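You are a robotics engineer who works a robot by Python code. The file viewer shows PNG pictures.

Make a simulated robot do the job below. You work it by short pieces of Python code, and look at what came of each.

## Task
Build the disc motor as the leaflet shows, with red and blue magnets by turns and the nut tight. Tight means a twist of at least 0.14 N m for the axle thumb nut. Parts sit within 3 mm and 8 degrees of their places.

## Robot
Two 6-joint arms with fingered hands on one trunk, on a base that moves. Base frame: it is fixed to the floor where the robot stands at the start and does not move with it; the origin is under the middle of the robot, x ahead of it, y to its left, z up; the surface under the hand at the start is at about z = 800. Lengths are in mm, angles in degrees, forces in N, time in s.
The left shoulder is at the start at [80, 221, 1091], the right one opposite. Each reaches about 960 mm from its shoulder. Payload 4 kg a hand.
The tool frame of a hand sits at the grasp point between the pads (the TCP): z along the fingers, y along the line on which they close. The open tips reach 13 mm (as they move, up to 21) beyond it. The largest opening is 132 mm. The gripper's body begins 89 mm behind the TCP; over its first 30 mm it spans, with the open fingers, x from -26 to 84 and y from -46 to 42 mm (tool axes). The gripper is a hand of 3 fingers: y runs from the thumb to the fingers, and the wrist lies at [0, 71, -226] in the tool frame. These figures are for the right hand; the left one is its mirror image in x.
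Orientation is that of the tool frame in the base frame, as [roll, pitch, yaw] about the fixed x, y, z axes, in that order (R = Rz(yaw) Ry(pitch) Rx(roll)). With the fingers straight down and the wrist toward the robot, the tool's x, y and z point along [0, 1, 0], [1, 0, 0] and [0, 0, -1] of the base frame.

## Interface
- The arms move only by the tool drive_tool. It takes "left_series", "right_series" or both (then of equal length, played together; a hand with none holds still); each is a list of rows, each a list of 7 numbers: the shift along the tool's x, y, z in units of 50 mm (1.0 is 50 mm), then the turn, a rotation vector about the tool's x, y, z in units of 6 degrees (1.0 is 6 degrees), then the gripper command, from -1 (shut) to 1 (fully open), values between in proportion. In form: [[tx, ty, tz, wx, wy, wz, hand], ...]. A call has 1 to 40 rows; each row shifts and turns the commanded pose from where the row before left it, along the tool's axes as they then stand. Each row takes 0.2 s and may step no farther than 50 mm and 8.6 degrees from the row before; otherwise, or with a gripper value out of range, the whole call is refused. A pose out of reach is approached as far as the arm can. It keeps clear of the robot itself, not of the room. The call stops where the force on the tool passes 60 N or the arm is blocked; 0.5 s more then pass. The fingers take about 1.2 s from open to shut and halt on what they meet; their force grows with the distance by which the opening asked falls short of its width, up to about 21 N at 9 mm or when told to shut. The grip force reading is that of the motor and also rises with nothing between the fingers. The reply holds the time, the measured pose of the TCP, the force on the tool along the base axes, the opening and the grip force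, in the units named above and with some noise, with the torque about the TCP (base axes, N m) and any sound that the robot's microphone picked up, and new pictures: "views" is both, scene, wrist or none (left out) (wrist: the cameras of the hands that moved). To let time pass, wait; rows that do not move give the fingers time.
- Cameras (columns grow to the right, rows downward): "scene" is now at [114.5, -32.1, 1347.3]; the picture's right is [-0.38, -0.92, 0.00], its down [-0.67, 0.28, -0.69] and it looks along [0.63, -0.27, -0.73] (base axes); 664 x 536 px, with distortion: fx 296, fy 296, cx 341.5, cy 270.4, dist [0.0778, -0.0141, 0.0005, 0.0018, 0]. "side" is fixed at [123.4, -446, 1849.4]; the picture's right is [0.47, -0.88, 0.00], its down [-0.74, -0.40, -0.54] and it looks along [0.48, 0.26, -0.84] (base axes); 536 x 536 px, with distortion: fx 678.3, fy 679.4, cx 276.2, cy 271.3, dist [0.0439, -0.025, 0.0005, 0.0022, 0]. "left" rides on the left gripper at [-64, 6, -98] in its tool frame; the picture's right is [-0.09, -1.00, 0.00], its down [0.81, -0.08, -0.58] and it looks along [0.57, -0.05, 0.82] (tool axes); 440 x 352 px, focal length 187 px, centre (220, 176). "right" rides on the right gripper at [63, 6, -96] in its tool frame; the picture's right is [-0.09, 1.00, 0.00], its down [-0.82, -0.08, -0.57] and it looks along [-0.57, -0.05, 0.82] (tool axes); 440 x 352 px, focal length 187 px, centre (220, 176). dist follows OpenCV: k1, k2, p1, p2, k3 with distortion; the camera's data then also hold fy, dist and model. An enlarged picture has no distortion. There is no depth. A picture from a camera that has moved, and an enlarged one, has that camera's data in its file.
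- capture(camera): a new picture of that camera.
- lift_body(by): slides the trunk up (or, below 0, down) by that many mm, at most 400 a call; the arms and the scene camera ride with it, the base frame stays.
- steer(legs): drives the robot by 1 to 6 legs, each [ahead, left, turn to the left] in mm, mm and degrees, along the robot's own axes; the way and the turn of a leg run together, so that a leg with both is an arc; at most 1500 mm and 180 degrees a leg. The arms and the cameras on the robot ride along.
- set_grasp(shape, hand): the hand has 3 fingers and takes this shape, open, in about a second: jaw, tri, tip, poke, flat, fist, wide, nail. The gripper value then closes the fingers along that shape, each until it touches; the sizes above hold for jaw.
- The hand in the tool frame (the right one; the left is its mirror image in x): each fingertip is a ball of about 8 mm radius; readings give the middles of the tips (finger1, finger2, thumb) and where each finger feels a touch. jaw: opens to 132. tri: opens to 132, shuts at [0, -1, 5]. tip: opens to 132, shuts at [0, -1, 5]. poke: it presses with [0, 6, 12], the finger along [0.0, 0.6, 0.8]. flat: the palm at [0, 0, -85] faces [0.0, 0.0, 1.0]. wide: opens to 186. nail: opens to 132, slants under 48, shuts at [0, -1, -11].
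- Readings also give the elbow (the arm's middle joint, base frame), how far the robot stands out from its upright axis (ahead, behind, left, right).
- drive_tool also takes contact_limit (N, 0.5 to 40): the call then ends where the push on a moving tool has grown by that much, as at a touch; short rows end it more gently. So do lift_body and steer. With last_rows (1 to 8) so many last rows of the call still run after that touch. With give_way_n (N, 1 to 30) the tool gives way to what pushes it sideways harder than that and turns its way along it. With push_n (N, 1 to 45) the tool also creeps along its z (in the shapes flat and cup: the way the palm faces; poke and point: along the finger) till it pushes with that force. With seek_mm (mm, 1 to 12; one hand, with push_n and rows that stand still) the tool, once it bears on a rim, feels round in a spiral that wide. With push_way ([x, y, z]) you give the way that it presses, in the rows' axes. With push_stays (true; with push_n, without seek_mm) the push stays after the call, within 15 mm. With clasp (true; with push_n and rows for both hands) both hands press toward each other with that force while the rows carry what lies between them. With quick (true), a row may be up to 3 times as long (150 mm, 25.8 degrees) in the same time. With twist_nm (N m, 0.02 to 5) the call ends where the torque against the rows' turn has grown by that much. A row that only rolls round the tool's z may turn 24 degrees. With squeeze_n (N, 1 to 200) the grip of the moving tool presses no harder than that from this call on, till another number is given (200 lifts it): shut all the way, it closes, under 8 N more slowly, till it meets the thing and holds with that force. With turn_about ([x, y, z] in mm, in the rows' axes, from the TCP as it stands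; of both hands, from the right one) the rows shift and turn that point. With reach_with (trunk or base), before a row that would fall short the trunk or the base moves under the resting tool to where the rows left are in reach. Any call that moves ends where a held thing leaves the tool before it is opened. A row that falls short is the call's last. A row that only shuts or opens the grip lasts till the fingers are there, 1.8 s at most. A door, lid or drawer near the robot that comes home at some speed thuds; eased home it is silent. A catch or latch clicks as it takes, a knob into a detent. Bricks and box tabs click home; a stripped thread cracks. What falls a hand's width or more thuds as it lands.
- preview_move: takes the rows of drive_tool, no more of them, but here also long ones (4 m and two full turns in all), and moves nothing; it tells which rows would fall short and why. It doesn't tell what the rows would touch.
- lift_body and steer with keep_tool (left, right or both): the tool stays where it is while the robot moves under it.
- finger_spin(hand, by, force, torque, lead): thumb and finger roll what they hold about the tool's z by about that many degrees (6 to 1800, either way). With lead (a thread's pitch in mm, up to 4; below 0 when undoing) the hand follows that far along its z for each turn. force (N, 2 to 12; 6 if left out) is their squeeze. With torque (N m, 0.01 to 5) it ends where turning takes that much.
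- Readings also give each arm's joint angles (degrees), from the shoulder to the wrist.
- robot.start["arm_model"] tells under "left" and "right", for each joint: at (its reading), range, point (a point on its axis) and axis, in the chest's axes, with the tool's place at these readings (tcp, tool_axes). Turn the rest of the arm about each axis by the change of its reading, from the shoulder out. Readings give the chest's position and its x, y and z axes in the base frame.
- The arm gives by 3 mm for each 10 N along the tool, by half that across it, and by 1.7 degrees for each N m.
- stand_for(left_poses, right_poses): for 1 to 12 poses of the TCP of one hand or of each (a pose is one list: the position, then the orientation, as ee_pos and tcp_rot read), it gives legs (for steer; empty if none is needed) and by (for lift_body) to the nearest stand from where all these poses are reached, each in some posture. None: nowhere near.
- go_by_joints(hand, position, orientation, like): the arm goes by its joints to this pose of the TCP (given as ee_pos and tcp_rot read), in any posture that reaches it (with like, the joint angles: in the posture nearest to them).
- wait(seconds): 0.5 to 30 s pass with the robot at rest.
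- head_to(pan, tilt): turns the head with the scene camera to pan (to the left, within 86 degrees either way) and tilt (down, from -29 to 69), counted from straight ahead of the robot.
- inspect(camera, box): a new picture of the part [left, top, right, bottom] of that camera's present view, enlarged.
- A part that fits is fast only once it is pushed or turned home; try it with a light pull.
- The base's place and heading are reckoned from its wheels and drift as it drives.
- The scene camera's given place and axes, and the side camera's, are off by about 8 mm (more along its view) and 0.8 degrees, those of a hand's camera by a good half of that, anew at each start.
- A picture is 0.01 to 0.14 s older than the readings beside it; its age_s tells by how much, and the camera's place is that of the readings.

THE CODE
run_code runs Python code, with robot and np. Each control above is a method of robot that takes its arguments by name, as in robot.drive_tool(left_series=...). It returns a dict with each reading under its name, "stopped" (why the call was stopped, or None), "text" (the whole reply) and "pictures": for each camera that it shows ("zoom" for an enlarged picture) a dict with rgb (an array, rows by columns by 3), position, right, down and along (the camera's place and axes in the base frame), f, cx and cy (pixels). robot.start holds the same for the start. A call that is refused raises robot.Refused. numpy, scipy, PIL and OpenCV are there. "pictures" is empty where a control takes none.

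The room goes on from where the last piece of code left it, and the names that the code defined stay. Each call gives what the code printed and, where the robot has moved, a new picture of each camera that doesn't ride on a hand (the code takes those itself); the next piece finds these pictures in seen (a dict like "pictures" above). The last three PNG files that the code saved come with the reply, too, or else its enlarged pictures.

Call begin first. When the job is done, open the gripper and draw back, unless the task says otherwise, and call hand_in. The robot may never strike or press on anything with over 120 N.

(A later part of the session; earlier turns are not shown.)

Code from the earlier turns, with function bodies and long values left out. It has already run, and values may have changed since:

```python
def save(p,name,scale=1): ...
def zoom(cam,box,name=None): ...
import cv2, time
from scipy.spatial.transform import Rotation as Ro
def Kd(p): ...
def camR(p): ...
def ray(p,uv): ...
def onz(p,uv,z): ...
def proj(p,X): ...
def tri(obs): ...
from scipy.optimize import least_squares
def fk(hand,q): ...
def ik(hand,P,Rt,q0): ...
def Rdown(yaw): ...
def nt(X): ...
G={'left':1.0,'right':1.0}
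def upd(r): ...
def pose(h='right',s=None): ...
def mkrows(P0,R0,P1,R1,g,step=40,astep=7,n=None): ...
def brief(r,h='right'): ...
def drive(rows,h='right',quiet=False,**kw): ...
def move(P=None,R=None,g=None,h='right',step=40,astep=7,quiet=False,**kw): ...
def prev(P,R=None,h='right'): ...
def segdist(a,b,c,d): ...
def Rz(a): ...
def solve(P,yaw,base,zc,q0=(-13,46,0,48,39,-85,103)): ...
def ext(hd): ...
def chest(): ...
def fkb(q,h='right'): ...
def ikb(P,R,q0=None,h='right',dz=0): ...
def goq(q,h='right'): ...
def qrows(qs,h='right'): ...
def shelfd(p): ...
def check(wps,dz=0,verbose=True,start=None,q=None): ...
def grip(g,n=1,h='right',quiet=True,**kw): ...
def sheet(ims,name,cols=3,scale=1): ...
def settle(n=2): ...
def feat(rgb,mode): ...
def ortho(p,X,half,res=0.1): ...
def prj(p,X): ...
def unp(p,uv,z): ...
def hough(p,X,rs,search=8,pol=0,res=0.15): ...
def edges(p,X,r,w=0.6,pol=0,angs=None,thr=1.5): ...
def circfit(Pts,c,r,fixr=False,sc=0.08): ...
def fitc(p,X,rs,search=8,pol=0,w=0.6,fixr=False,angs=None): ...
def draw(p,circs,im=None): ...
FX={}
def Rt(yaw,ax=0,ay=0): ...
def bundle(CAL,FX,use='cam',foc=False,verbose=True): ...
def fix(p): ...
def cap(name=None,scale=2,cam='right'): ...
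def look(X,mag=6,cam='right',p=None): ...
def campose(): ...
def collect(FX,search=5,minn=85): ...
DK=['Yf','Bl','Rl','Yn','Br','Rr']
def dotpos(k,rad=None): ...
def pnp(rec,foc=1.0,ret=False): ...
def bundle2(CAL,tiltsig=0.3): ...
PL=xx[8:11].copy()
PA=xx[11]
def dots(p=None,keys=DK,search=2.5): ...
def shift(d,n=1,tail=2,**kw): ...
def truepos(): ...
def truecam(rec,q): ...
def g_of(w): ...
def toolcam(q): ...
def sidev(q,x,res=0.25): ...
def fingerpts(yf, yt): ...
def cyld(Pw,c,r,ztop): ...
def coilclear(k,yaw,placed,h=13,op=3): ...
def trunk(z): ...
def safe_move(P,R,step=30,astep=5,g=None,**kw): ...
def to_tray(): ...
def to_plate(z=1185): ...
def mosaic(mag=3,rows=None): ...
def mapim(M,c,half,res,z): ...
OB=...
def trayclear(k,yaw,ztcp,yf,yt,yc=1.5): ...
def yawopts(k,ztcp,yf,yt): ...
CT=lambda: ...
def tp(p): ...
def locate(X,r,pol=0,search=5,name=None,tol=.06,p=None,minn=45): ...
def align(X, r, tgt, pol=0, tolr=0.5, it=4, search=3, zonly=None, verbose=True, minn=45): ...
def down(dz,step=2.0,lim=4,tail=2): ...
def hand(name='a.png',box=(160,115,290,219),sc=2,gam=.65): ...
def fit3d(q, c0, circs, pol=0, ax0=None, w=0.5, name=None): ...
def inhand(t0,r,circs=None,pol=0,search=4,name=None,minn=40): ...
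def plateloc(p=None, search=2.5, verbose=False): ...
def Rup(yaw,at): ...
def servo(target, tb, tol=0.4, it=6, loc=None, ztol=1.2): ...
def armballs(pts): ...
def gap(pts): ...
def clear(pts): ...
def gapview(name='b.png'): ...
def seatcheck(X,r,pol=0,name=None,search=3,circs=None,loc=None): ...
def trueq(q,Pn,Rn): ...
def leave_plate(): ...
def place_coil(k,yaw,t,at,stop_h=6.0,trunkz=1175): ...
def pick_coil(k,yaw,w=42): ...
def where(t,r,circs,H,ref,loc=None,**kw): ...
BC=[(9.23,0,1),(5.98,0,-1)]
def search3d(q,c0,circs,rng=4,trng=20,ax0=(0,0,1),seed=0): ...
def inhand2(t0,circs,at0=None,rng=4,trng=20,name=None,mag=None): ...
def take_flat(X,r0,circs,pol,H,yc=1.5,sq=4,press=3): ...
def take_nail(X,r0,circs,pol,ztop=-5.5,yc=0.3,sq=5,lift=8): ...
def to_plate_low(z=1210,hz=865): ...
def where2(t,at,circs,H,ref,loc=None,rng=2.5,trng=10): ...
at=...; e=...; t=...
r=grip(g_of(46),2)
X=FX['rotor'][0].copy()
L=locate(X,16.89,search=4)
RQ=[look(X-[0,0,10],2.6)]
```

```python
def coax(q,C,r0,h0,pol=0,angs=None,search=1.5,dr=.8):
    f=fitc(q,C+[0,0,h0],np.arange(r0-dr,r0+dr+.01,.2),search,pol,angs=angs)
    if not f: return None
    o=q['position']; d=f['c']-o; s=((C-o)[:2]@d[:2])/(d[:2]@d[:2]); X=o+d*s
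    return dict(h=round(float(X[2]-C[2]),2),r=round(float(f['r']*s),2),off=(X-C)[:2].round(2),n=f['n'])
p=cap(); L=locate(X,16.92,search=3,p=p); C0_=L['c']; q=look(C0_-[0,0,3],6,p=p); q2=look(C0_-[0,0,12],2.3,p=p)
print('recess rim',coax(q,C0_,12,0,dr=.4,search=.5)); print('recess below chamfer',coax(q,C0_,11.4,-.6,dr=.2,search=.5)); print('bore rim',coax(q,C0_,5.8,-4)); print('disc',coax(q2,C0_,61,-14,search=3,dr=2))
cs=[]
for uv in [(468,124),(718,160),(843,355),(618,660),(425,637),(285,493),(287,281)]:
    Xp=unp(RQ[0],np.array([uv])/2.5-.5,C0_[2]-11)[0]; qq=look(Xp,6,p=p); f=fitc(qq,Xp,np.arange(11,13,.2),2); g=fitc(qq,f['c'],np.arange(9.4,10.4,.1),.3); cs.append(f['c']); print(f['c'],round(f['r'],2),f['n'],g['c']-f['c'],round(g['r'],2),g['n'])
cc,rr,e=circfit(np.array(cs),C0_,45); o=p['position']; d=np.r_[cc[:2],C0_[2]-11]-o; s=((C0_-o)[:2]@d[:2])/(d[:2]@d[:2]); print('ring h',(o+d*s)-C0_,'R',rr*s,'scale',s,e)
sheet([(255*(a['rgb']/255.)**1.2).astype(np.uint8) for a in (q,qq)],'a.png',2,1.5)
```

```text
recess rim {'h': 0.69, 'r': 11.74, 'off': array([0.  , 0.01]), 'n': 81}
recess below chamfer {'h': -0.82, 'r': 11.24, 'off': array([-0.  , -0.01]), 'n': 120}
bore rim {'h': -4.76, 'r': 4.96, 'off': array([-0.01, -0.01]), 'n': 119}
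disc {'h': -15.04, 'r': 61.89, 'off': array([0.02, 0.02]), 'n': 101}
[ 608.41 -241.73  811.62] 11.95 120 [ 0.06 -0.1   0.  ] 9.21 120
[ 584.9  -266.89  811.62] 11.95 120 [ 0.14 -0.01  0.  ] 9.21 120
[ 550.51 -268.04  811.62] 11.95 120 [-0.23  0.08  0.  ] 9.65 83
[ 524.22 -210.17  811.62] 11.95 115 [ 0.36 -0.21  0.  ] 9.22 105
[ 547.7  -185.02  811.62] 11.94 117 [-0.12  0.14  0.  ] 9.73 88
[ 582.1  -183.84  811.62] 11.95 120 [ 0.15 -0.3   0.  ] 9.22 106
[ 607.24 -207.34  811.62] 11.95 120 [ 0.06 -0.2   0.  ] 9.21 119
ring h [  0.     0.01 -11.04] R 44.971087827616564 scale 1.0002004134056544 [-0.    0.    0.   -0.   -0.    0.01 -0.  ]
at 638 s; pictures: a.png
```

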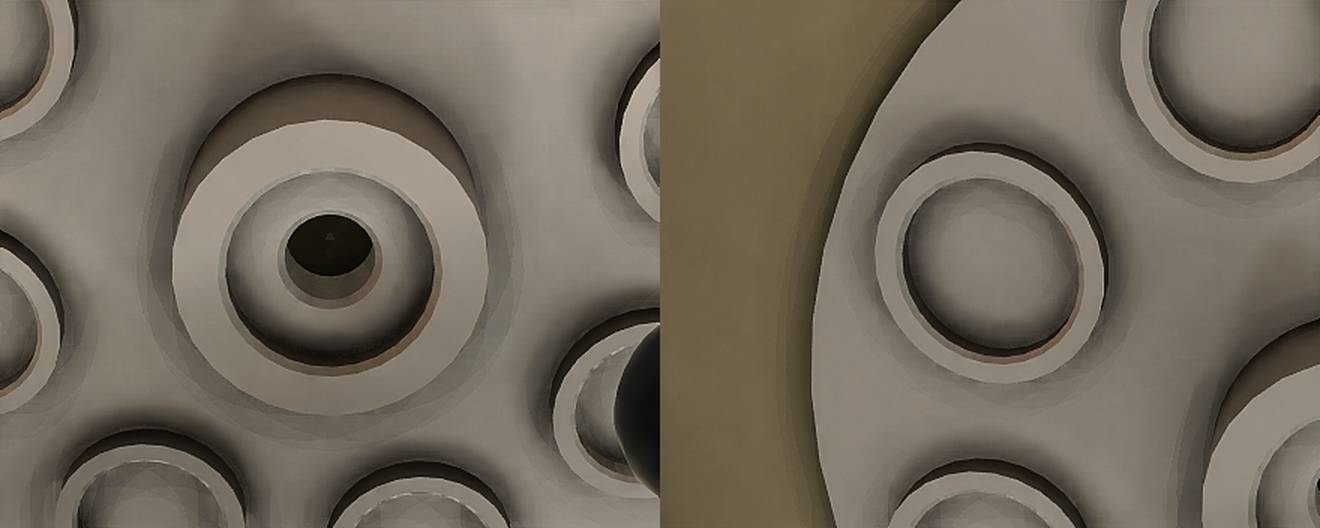

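```python
LQ=zoom('scene',[285,412,333,460],'a.png')
LQ8=zoom('scene',[298,385,348,425],'b.png')
```

```text
at 638 s; pictures: a.png, b.png
```

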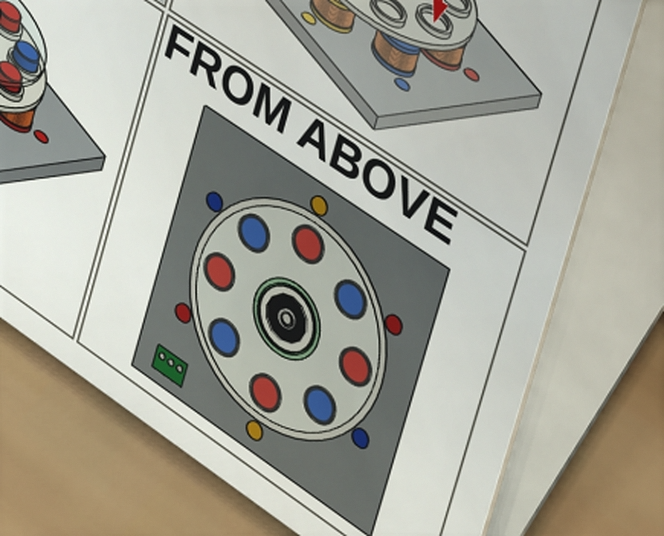

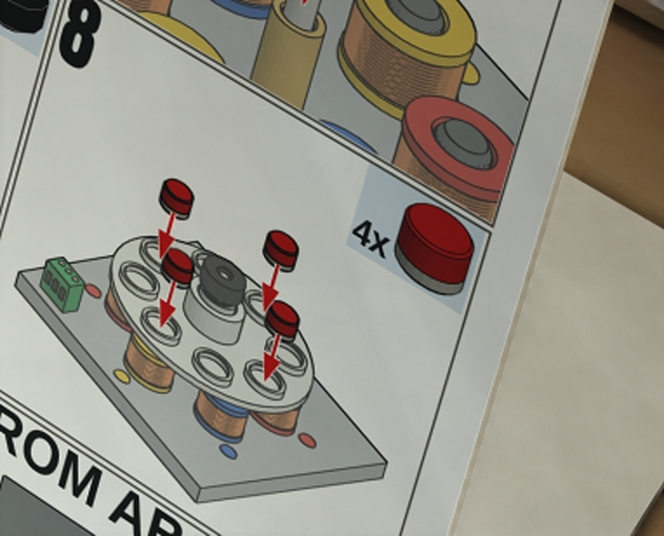

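```python
src=np.array([(319,205),(214,202),(183,313),(254,430),(360,438),(393,325)],float); dst=np.array([(dotpos(k)-PL)[:2] for k in DK])
Hm,_=cv2.findHomography(src,dst)
for n,uv in dict(r1=(308,244),b1=(254,233),r2=(219,272),b2=(224,337),r3=(265,392),b3=(320,405),r4=(356,367),b4=(350,300),term=(171,365),c=(287,318)).items():
    x=cv2.perspectiveTransform(np.array([[uv]],float),Hm)[0,0]; print(n,x.round(1),np.hypot(*x).round(1),round(np.degrees(np.arctan2(x[1],x[0]))-PA,1))
print(np.degrees([np.arctan2(*(c-C0_)[1::-1]) for c in cs])%45-45, PA)
```

```text
r1 [ 41.3 -18.1] 45.1 -0.2
b1 [41.9 16.1] 44.9 44.5
r2 [17.9 41.2] 44.9 90.0
b2 [-16.1  41.7] 44.7 134.6
r3 [-40.9  17.9] 44.6 179.9
b3 [-41.7 -17. ] 45.0 -134.3
r4 [-18.  -41.9] 45.6 -89.7
b4 [ 16.2 -41.7] 44.8 -45.3
term [-36.9  78.7] 86.9 138.6
c [ 0.5 -0.6] 0.8 -24.4
[-20.54 -20.56 -20.56 -20.55 -20.55 -20.56 -20.56] -23.491700118340333
at 638 s; pictures: none, as the robot has not moved
```

```python
RC=[(16.92,0),(11.24,-0.8)]
grip(g_of(37),2)
safe_move(C0_+[0,0,26],Rt(-12),step=12,astep=4); settle()
L=align(C0_,16.92,(0,1.0,None),tolr=.6)
r=down(L['t'][2]-16,3,lim=3); L=align(L['c'],16.92,(0,1.0,None),tolr=.45,it=6)
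r=down(L['t'][2]-0.8,1.5,lim=3); 
L=align(L['c'],16.92,(0,1.0,0.8),tolr=.7,it=3); hand('b.png',box=(140,105,310,241))
r=grip(-1,1,squeeze_n=10); r=settle(2); brief(r)
t,at,L=inhand2(L['t'],RC,None,2,5)
r=shift([0,0,8],n=4); brief(r); t,at,L=inhand2(t,RC,at,2,5); hand(box=(120,90,330,258))
```

```text
tool [ 0.68 -1.56 25.86] n 119 d [1.23 2.28 0.  ]
  tool [-0.34  0.63 25.42] n 118 d [-0.23  0.38  0.  ]
  down 9.415585893594862 went 9.1 F [0.1, 0.1, -0.4] stop None
  tool [-1.11  0.22 16.33] n 113 d [-0.89  0.92  0.  ]
  tool [ 0.21  0.84 15.64] n 110 d [0.26 0.07 0.  ]
  down 14.843777864571416 went 14.4 F [0.0, 0.4, -0.2] stop None
  tool [-0.65  1.24  1.28] n 117 d [-0.68 -0.1  -0.48]
t 648.5 pos [568.4, -224.0, 824.8] rot [179.8, -0.1, -12.2] F [0.4, 0.3, -0.1] M [-0.05, -0.02, -0.01] w 26.6 gf 9.9 stop None
   > right_touch: [[7.5, 15.4, 5.0], [-9.2, 16.0, 4.1], [1.6, -15.1, 3.8]]
  inhand [-0.63  1.83  0.94] tilt(tool x,y) [0.06 0.48] world [-0.14 -0.24] (211, 0.037) 41.0 z 825.3
t 649.8 pos [566.9, -223.5, 832.8] rot [179.8, -0.1, -12.2] F [-0.2, -0.7, 0.1] M [-0.01, 0.02, -0.01] w 26.4 gf 10.3 stop None
   > right_touch: [[7.9, 15.3, 4.5], [-9.2, 16.9, 4.7], [1.5, -14.6, 3.9]]
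  inhand [-0.72  1.88  1.1 ] tilt(tool x,y) [-0.49  1.3 ] world [-0.9  -0.98] (202, 0.037) 39.7 z 831.7
at 650 s; pictures: scene, side, b.png, a.png
```

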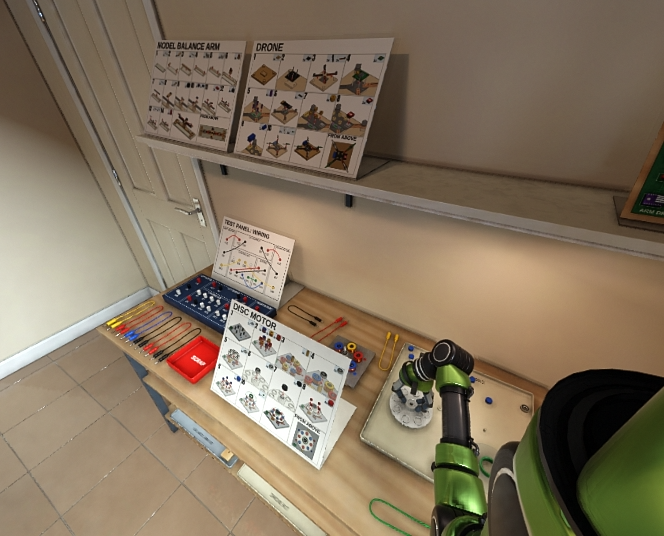

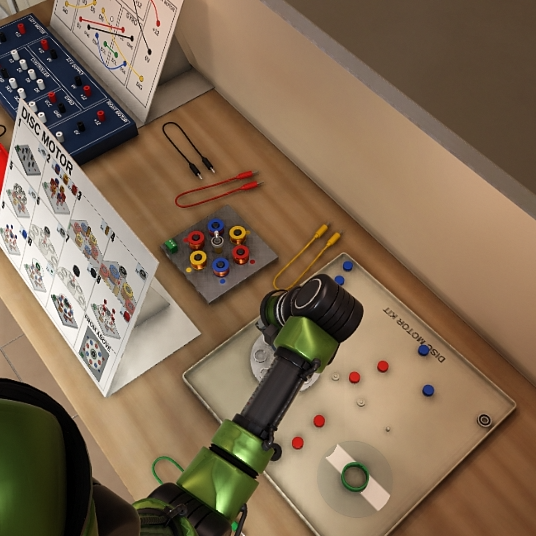

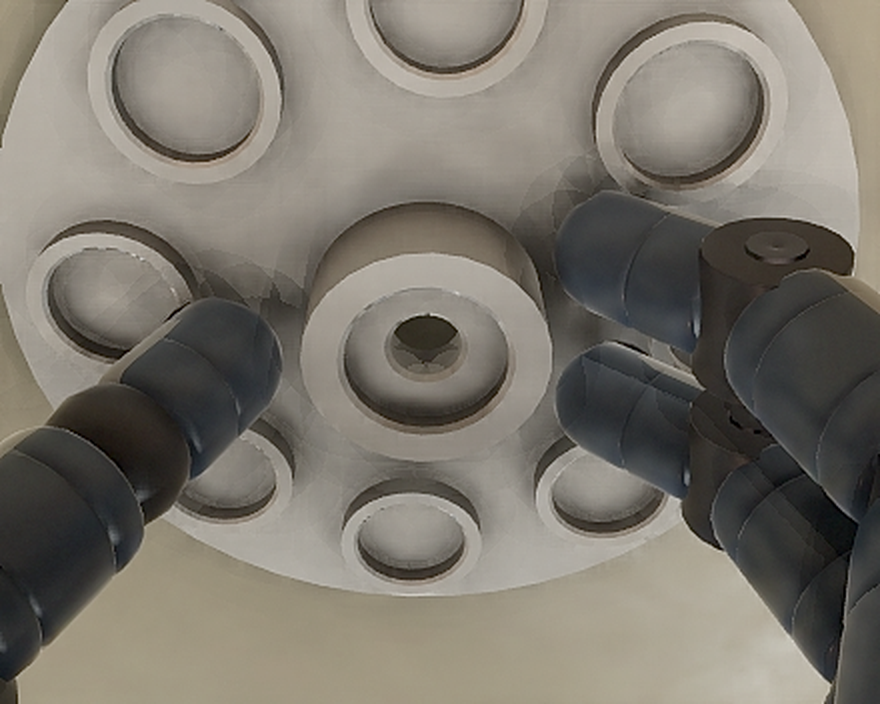

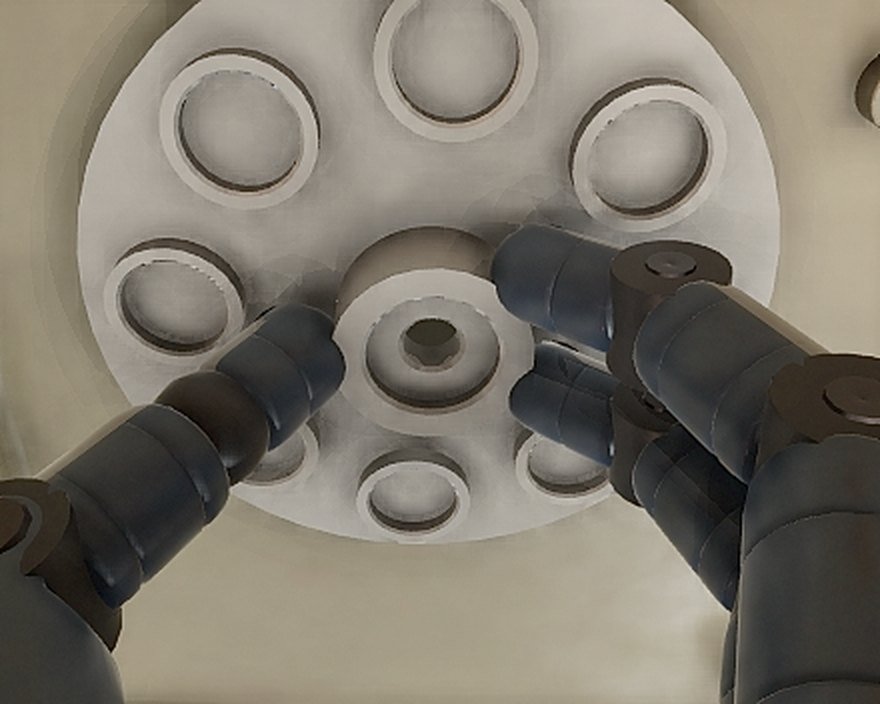

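```python
OB.pop('rotor');OB.pop('rotord')
P,R=pose(); safe_move(P+[0,-5,45],R,step=10); t,at,L=inhand2(t,RC,at,2,5)
safe_move([640,-200,905],Rt(-20),step=15,astep=3); safe_move([690,-150,910],Rt(-20),step=15); trunk(1210)
t,at,L=inhand2(t,RC,at,2,5); tb=t-at*18
T=PL+[0,0,59]; R=Rup(-15,at)
safe_move(T+[0,0,16]-R@tb,R,step=12,astep=3); settle()
t,at,L=inhand2(t,RC,at,2,5); tb=t-at*18
plateloc(verbose=True)
d,P,Rn=servo(T+[0,0,3],tb,tol=.5,it=6); cap('a.png')
```

```text
inhand [-0.7   1.87  1.09] tilt(tool x,y) [-0.52  1.38] world [-0.88 -1.12] (205, 0.034) 41.3 z 876.6
  inhand [-0.45  1.07  1.18] tilt(tool x,y) [ 0.34 -0.61] world [0.5  0.47] (204, 0.033) 39.8 z 908.1
  inhand [-0.4   1.42  1.05] tilt(tool x,y) [ 1.05 -0.04] world [ 0.31 -0.67] (204, 0.038) 39.4 z 905.0
  dots ['Yf'] corr [-0.34  0.79  2.1 ] [-0.  0. -0.] rms 0.05
  err [  0.76  -0.36 -13.76] ['Yf']
  err [0.14 0.65 1.86] ['Yf', 'Bl']
  err [ 0.21 -0.31 -0.06] ['Yf', 'Bl']
at 663 s; pictures: scene, side, a.png
```

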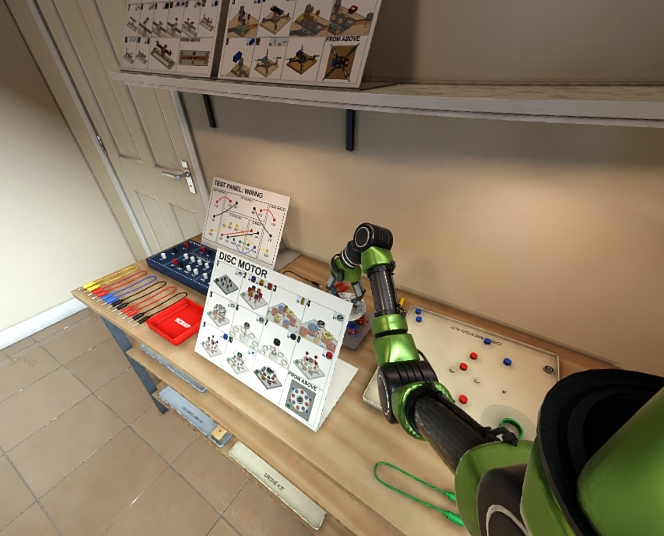

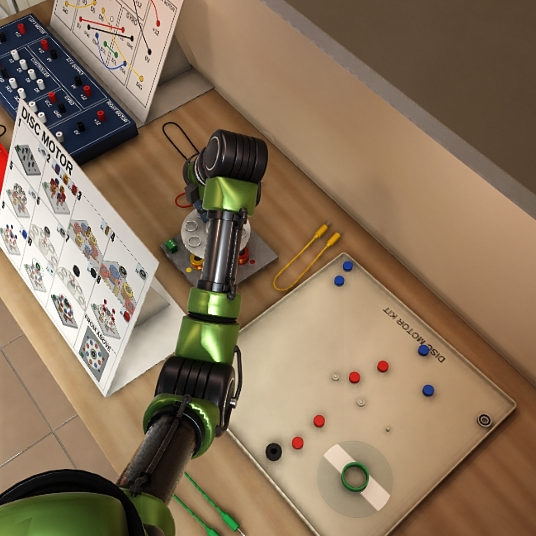

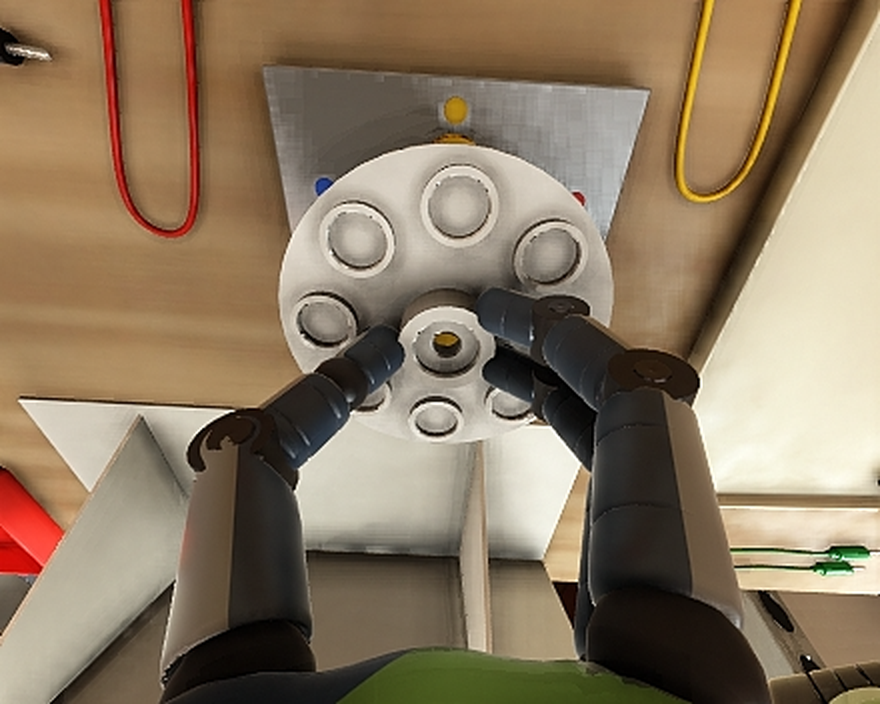

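```python
r=down(27,1.2,lim=3.5); t,at,e=where2(t,at,RC,18,PL,trng=5); hand(box=(140,105,310,241))
```

```text
down 27 went 27.0 F [1.0, -0.9, -1.0] stop None
  inhand [-0.43  1.46  0.89] tilt(tool x,y) [1.41 0.07] world [ 0.65 -0.9 ] (197, 0.039) 38.7 z 866.5
  bottom rel [ 0.12 -0.93 34.5 ] top rel [ 0.33 -1.2  52.5 ]
at 668 s; pictures: scene, side, a.png
```

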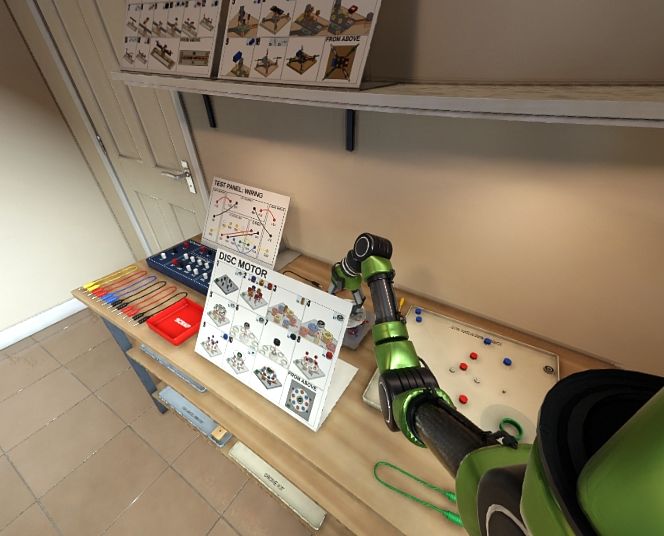

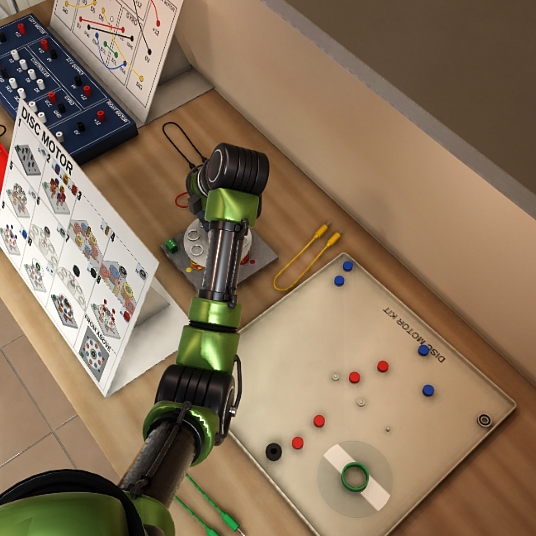

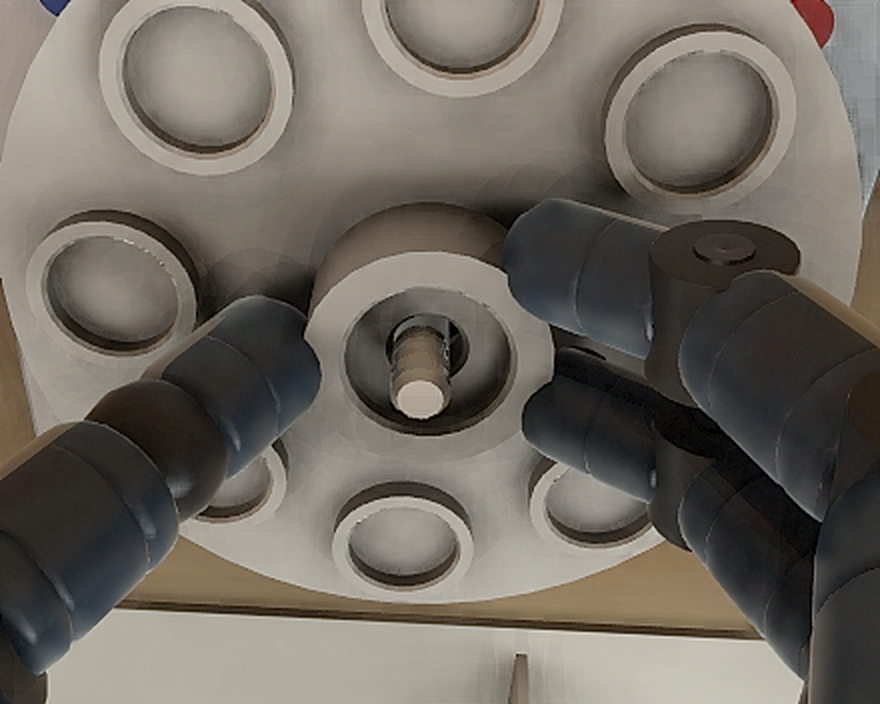

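```python
def turn(rv_world_deg,about=None,n=1,tail=2,**kw):
    R=pose()[1]; w=R.T@np.array(rv_world_deg,float)/6/n
    if about is not None: kw['turn_about']=[float(x) for x in about]
    return drive([[0,0,0,*map(float,w),G['right']]]*n+[[0,0,0,0,0,0,G['right']]]*tail,quiet=True,**kw)
def level(at,about,frac=1.0):
    ax=pose()[1]@at; rv=np.degrees(np.cross(ax,[0,0,1.]))*frac; return turn(rv,about)
level(at,t-at*9,0.8)
t,at,L=inhand2(t,RC,at,2,5); tb=t-at*18
d,P,Rn=servo(PL+[0.1,0.15,34.5],tb,tol=.35,it=7)
r=down(11,0.6,lim=4); brief(r); t,at,e=where2(t,at,RC,18,PL,trng=5); hand(box=(140,105,310,241))
```

```text
inhand [-0.38  1.46  0.84] tilt(tool x,y) [1.38 0.13] world [ 0.57 -0.31] (204, 0.034) 39.3 z 866.0
  err [ 0.48  0.83 -0.11] ['Yf', 'Bl']
  err [-0.09 -0.1  -0.1 ] ['Yf', 'Bl']
  down 11 went 9.6 F [-0.1, 0.7, 2.7] stop None
t 673.8 pos [704.5, -6.7, 858.2] rot [-179.9, -0.9, -14.7] F [-0.1, 0.7, 2.7] M [0.0, 0.0, 0.03] w 27.3 gf 9.7 stop None
   > right_touch: [[9.0, 15.2, 5.1], [-9.4, 16.8, 3.4], [0.6, -15.8, 4.1]]
  inhand [-0.49  1.48  0.1 ] tilt(tool x,y) [0.98 0.09] world [ 0.1  -0.22] (198, 0.038) 40.3 z 857.7
  bottom rel [ 0.69  0.25 25.92] top rel [ 0.72  0.19 43.92]
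at 674 s; pictures: scene, side, a.png
```

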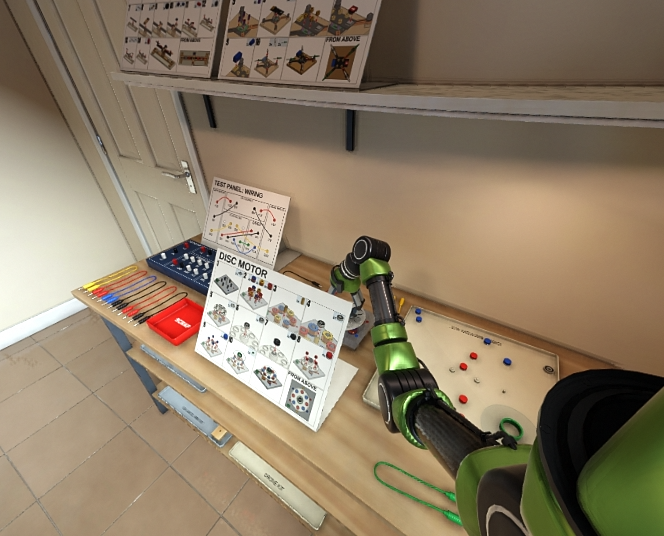

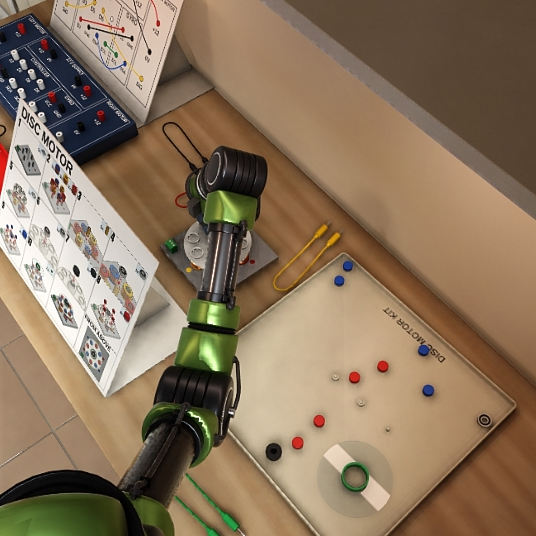

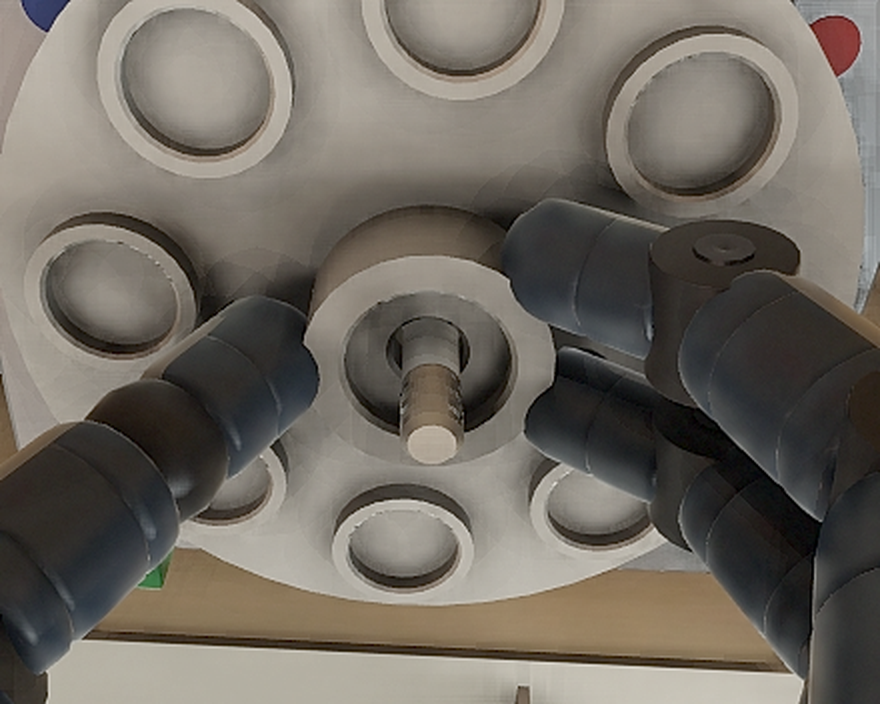

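```python
r=drive([[0,0,0,0,0,0,-1]]*5,push_n=5); t,at,e=where2(t,at,RC,18,PL,trng=5)
r=shift([0,0,1.0]); r=grip(g_of(38),2); r=shift([0,0,30],n=8)
ROT=dict(c=PL+[0,0,43.3],a=PA)
def rotorloc(p=None,Pn=None,Rn=None,skip=(),verbose=True,search=2.5):
    p=p or cap()
    if Pn is None: Pn,Rn,_=plateloc(p)
    obs={}
    for i in range(8):
        if i in skip: continue
        a=np.radians(ROT['a']+45*i); c=ROT['c']+[45*np.cos(a),45*np.sin(a),-11]; u,v=prj(p,c)[0]
        if not(15<u<425 and 15<v<330): continue
        q=trueq(look(c,5,p=p),Pn,Rn); f=fitc(q,c,[11.7,11.95,12.2],search,0)
        if f and f['n']>80 and f['rms']<0.06 and abs(f['r']-11.95)<.3: obs[i]=np.c_[(f['uv'][:,0]+.5-q['cx'])/q['f'],(f['uv'][:,1]+.5-q['cy'])/q['f'],np.ones(f['n'])]@camR(q).T
    assert obs,'no pockets'
    o=Pn+Rn@CT()
    def res(x):
        Rx=Ro.from_rotvec(np.radians([x[4],x[5],0])).as_matrix(); oo=Rx.T@(o-x[:3]); out=[x[4:6]*0.1,(x[:3]-ROT['c'])*0.05]
        for i,d in obs.items():
            a=np.radians(x[3]+45*i); d=d@Rx; W=oo+d*((-11-oo[2])/d[:,2])[:,None]; out.append(np.hypot(W[:,0]-45*np.cos(a),W[:,1]-45*np.sin(a))-11.95)
        return np.concatenate(out)
    s=least_squares(res,np.r_[ROT['c'],ROT['a'],0,0],loss='soft_l1',f_scale=.2); x=s.x
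    if verbose: print('  rotor hub top rel plate',x[:3]-PL,'angle-PA',round(x[3]-PA,2),'tilt',x[4:6],list(obs),'rms',s.fun[5:].std().round(3))
    return x
x=rotorloc(); ROT.update(c=x[:3],a=x[3]); hand(box=(120,50,330,218))
```

```text
t 675.0 pos [704.9, -6.4, 857.9] rot [-179.9, -0.9, -14.7] F [-2.1, -2.1, 3.2] M [-0.03, -0.01, 0.0] w 27.4 gf 10.3 stop None
   > right_touch: [[8.2, 14.9, 5.0], [-8.9, 16.5, 3.8], [0.5, -14.8, 4.1]]
  inhand [-0.68  1.62 -0.17] tilt(tool x,y) [ 1.16 -0.16] world [0.37 0.01] (194, 0.042) 39.6 z 857.6
  bottom rel [ 0.74  0.3  25.95] top rel [ 0.85  0.32 43.95]
  rotor hub top rel plate [ 0.49  0.55 43.74] angle-PA -1.0 tilt [0.01 0.08] [0, 1, 2, 4, 7] rms 0.031
at 679 s; pictures: scene, side, a.png
```

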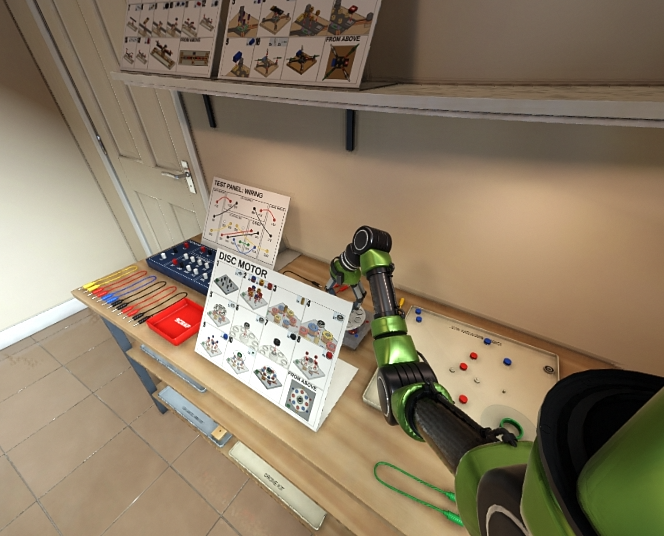

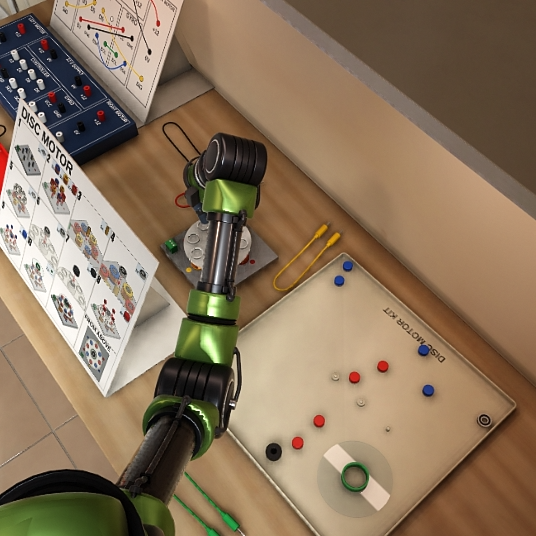

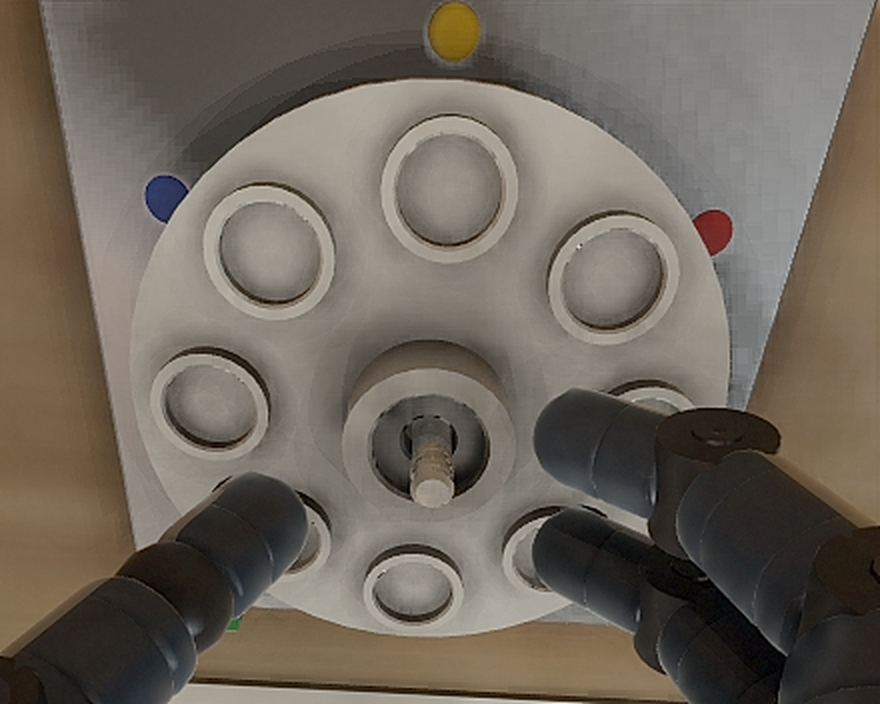

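```python
leave_plate(); to_tray()
r=upd(robot.set_grasp(shape='nail',hand='right')); G['right']=1; r=grip(g_of(26),2)
yawopts('bear2',822,22,23)
X=np.array([621,-553,811.7]); safe_move([610,-480,900],Rt(-70)); safe_move(X+[0,0,50],Rt(-80),step=15); settle()
L=locate(X,9.23,1,9); print(L['c'],L['t'],L['n']); W1=hand('a.png',box=(110,40,340,224))
```

```text
bear2 [(-110, -7.8, 45), (-100, -8.3, 46), (-90, -8.3, 51), (-80, -8.3, 57), (-70, -8.3, 53), (-60, -8.3, 46), (-50, -8.3, 41), (-40, -8.3, 38), (-30, -8.3, 39), (-20, -8.3, 40), (-10, -8.3, 38)]
[ 620.59 -552.23  811.63] [-0.83  0.15 48.65] 120
at 694 s; pictures: scene, side, a.png
```

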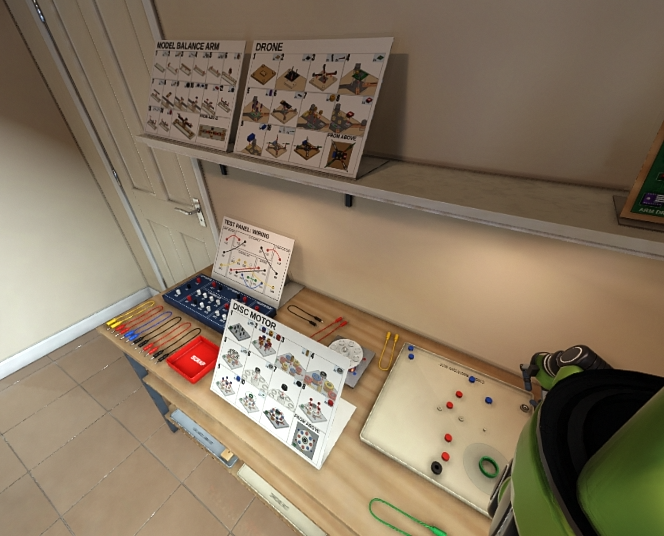

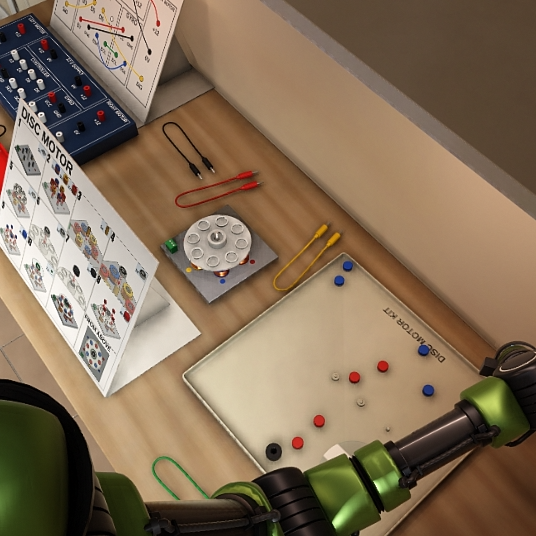

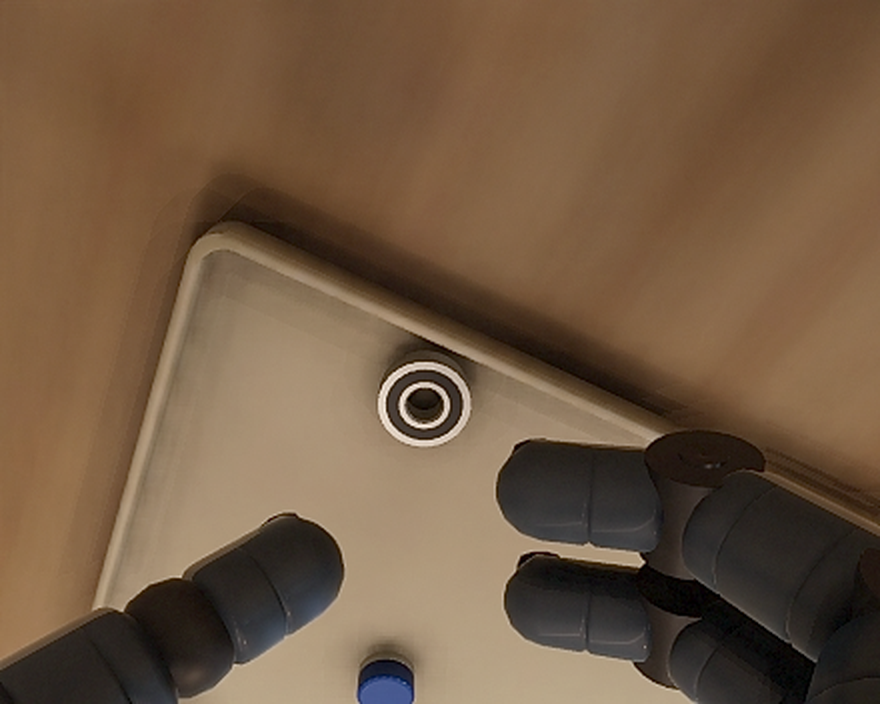

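```python
X=L['c'].copy()
safe_move(X+[0,45,45],Rt(-100),step=12,astep=4); settle()
W2=hand('a.png',box=(110,20,340,204))
save(np.hstack([ortho(W,np.array([640,-555,z]),55,0.25) for W,z in ((W1,817),(W2,817))]),'b.png',1.4)
```

```text
at 696 s; pictures: scene, side, a.png, b.png
```

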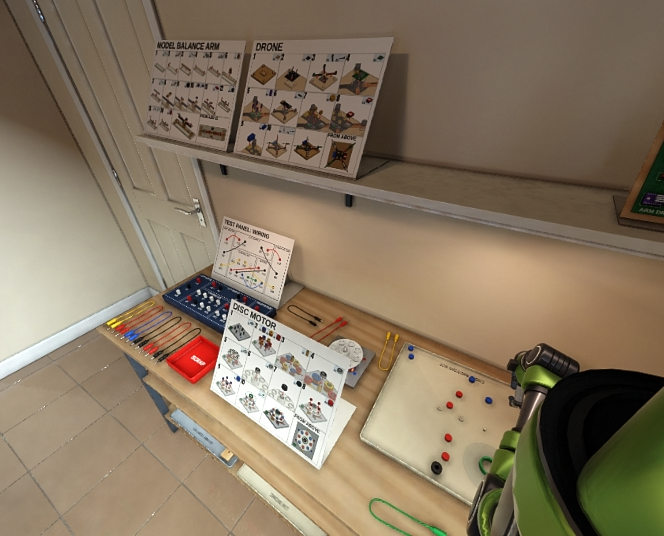

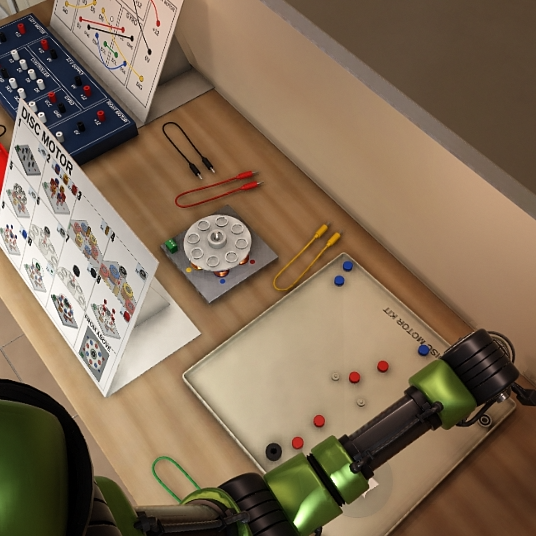

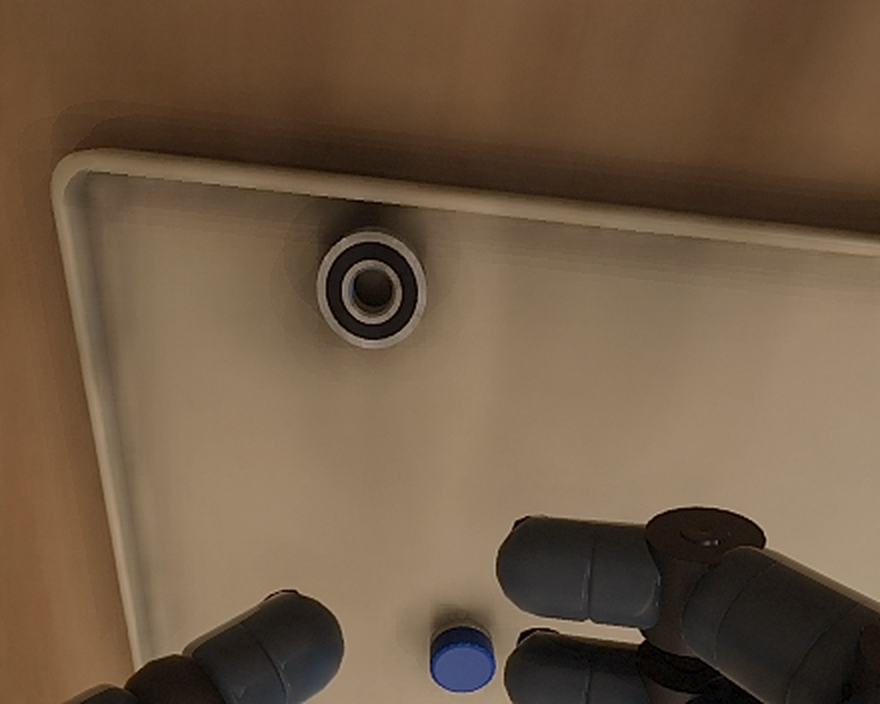

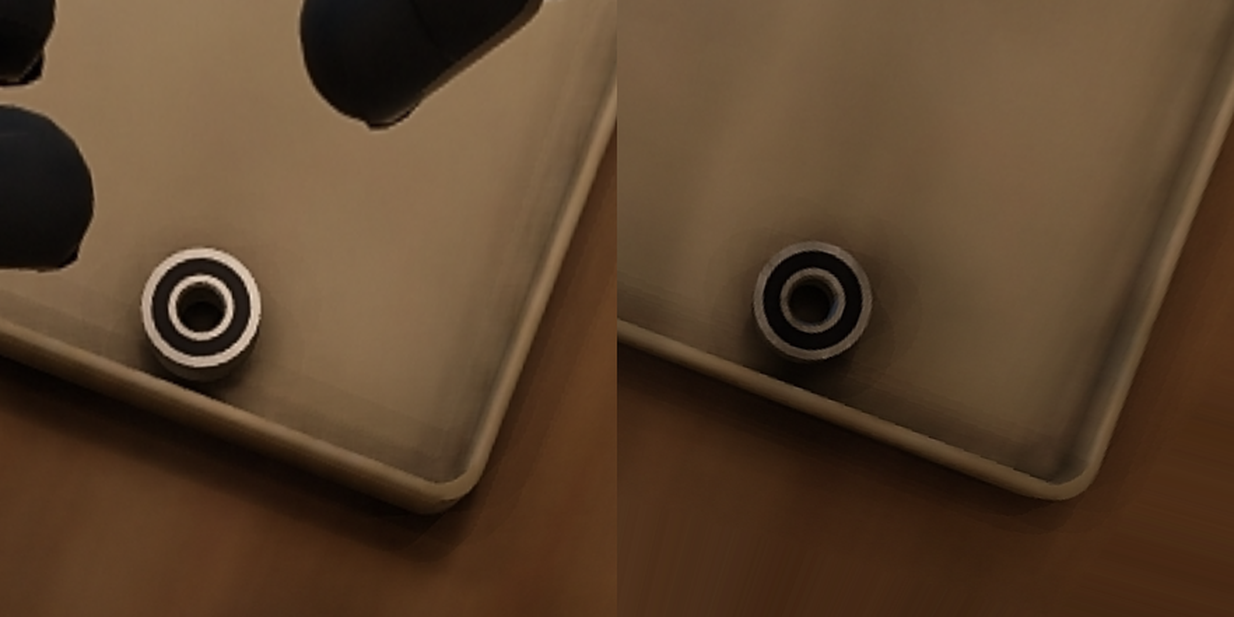

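```python
safe_move(X+[0,25,60],Rt(-100),step=12,astep=4)
r=upd(robot.set_grasp(shape='poke',hand='right')); print(r['text'][-900:]); G['right']=1
hand('a.png',box=(80,80,380,320))
```

```text
: 132.0
left_finger_force: 0.0
left_shape: jaw
left_fingertips: [[-11.7, 73.7, 4.4], [11.6, 74.4, 5.3], [0.0, -75.4, 4.4]]
left_joint angles: [60.1, 19.5, 0.0, 104.5, -29.7, -114.9, -68.1]
left_elbow: [-187.3, 242.9, 1048.3]
right_ee_pos: [619.8, -527.6, 871.4]
right_tcp_rot: [179.7, -0.2, -100.3]
right_ft_force: [0.0, 0.5, 0.6]
right_moment: [0.0, 0.03, -0.01]
right_grip_width: 0.0
right_finger_force: 0.1
right_shape: poke
right_fingertips: [[12.2, 14.3, -20.2], [-11.9, 13.9, -20.4], [0.8, 26.4, -12.6]]
right_joint angles: [69.8, 19.8, 0.0, 84.4, 13.8, -66.8, 158.5]
right_elbow: [258.1, -340.3, 1048.5]
trunk travel left (down, up): [-643.0, 197.0]
robot x, y, heading: [-83.5, -133.9, 39.2]
stands out: [407.0, 290.0, 725.0, 807.0]
chest position: [-81.8, -136.8, 1389.4]
chest axes: [[0.7751, 0.6318, -0.0014], [-0.6318, 0.7751, 0.0002], [0.0012, 0.0008, 1.0]]
head pan, tilt: [-30.1, 35.1]
at 698 s; pictures: scene, side, a.png
```

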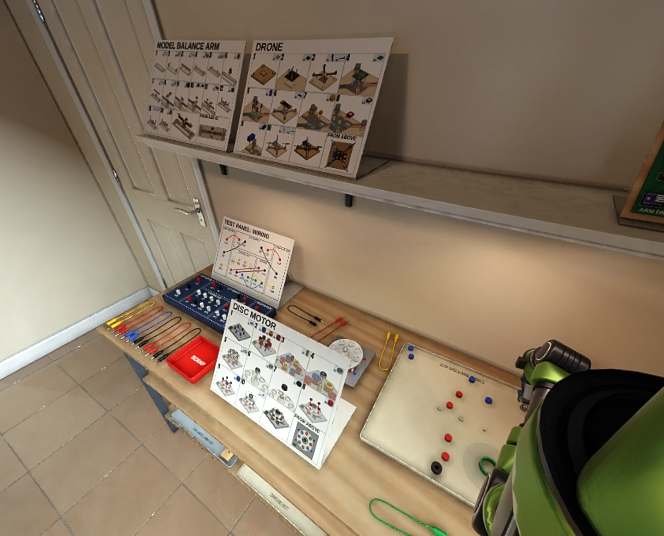

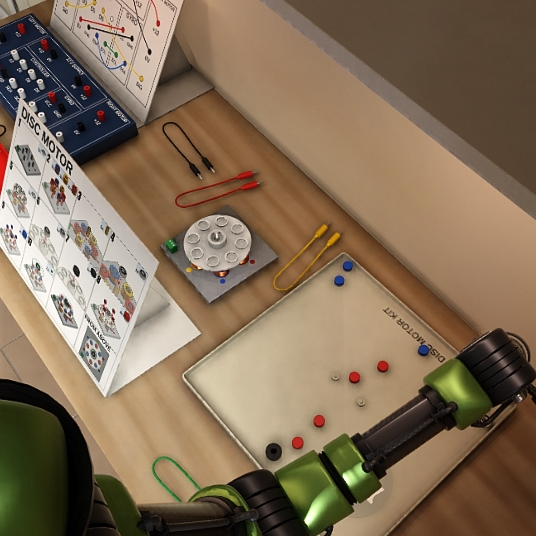

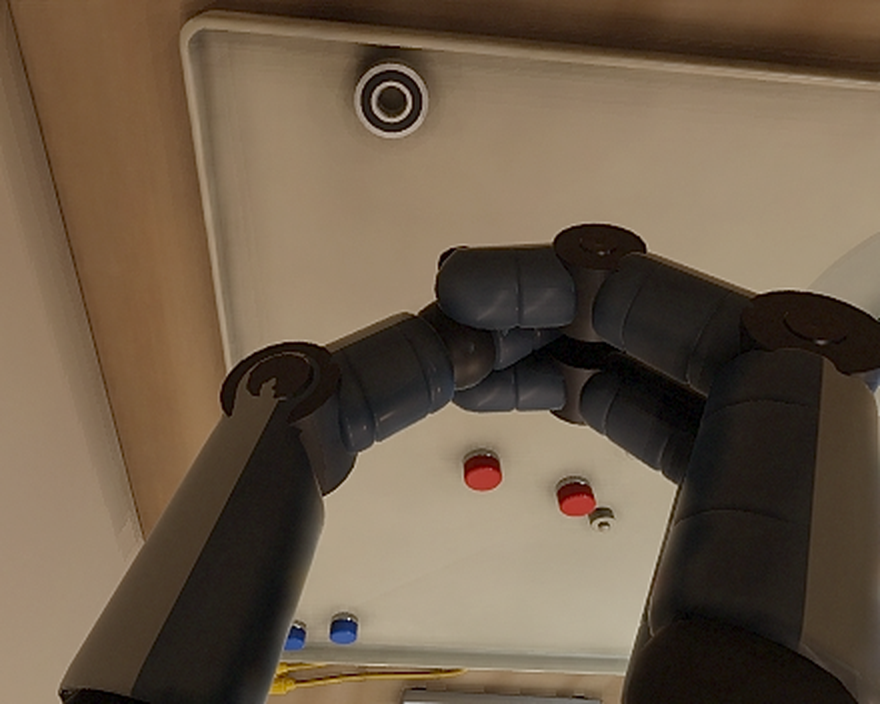

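```python
r=upd(robot.wait(seconds=2)); print(r['right_fingertips'],r['right_finger_force'],r.get('right_touch'))
hand('a.png',box=(80,80,380,320))
```

```text
[[11.9, 14.1, -21.9], [-12.3, 13.8, -21.6], [-0.1, 25.9, -13.6]] 0.0 None
at 700 s; pictures: scene, side, a.png
```

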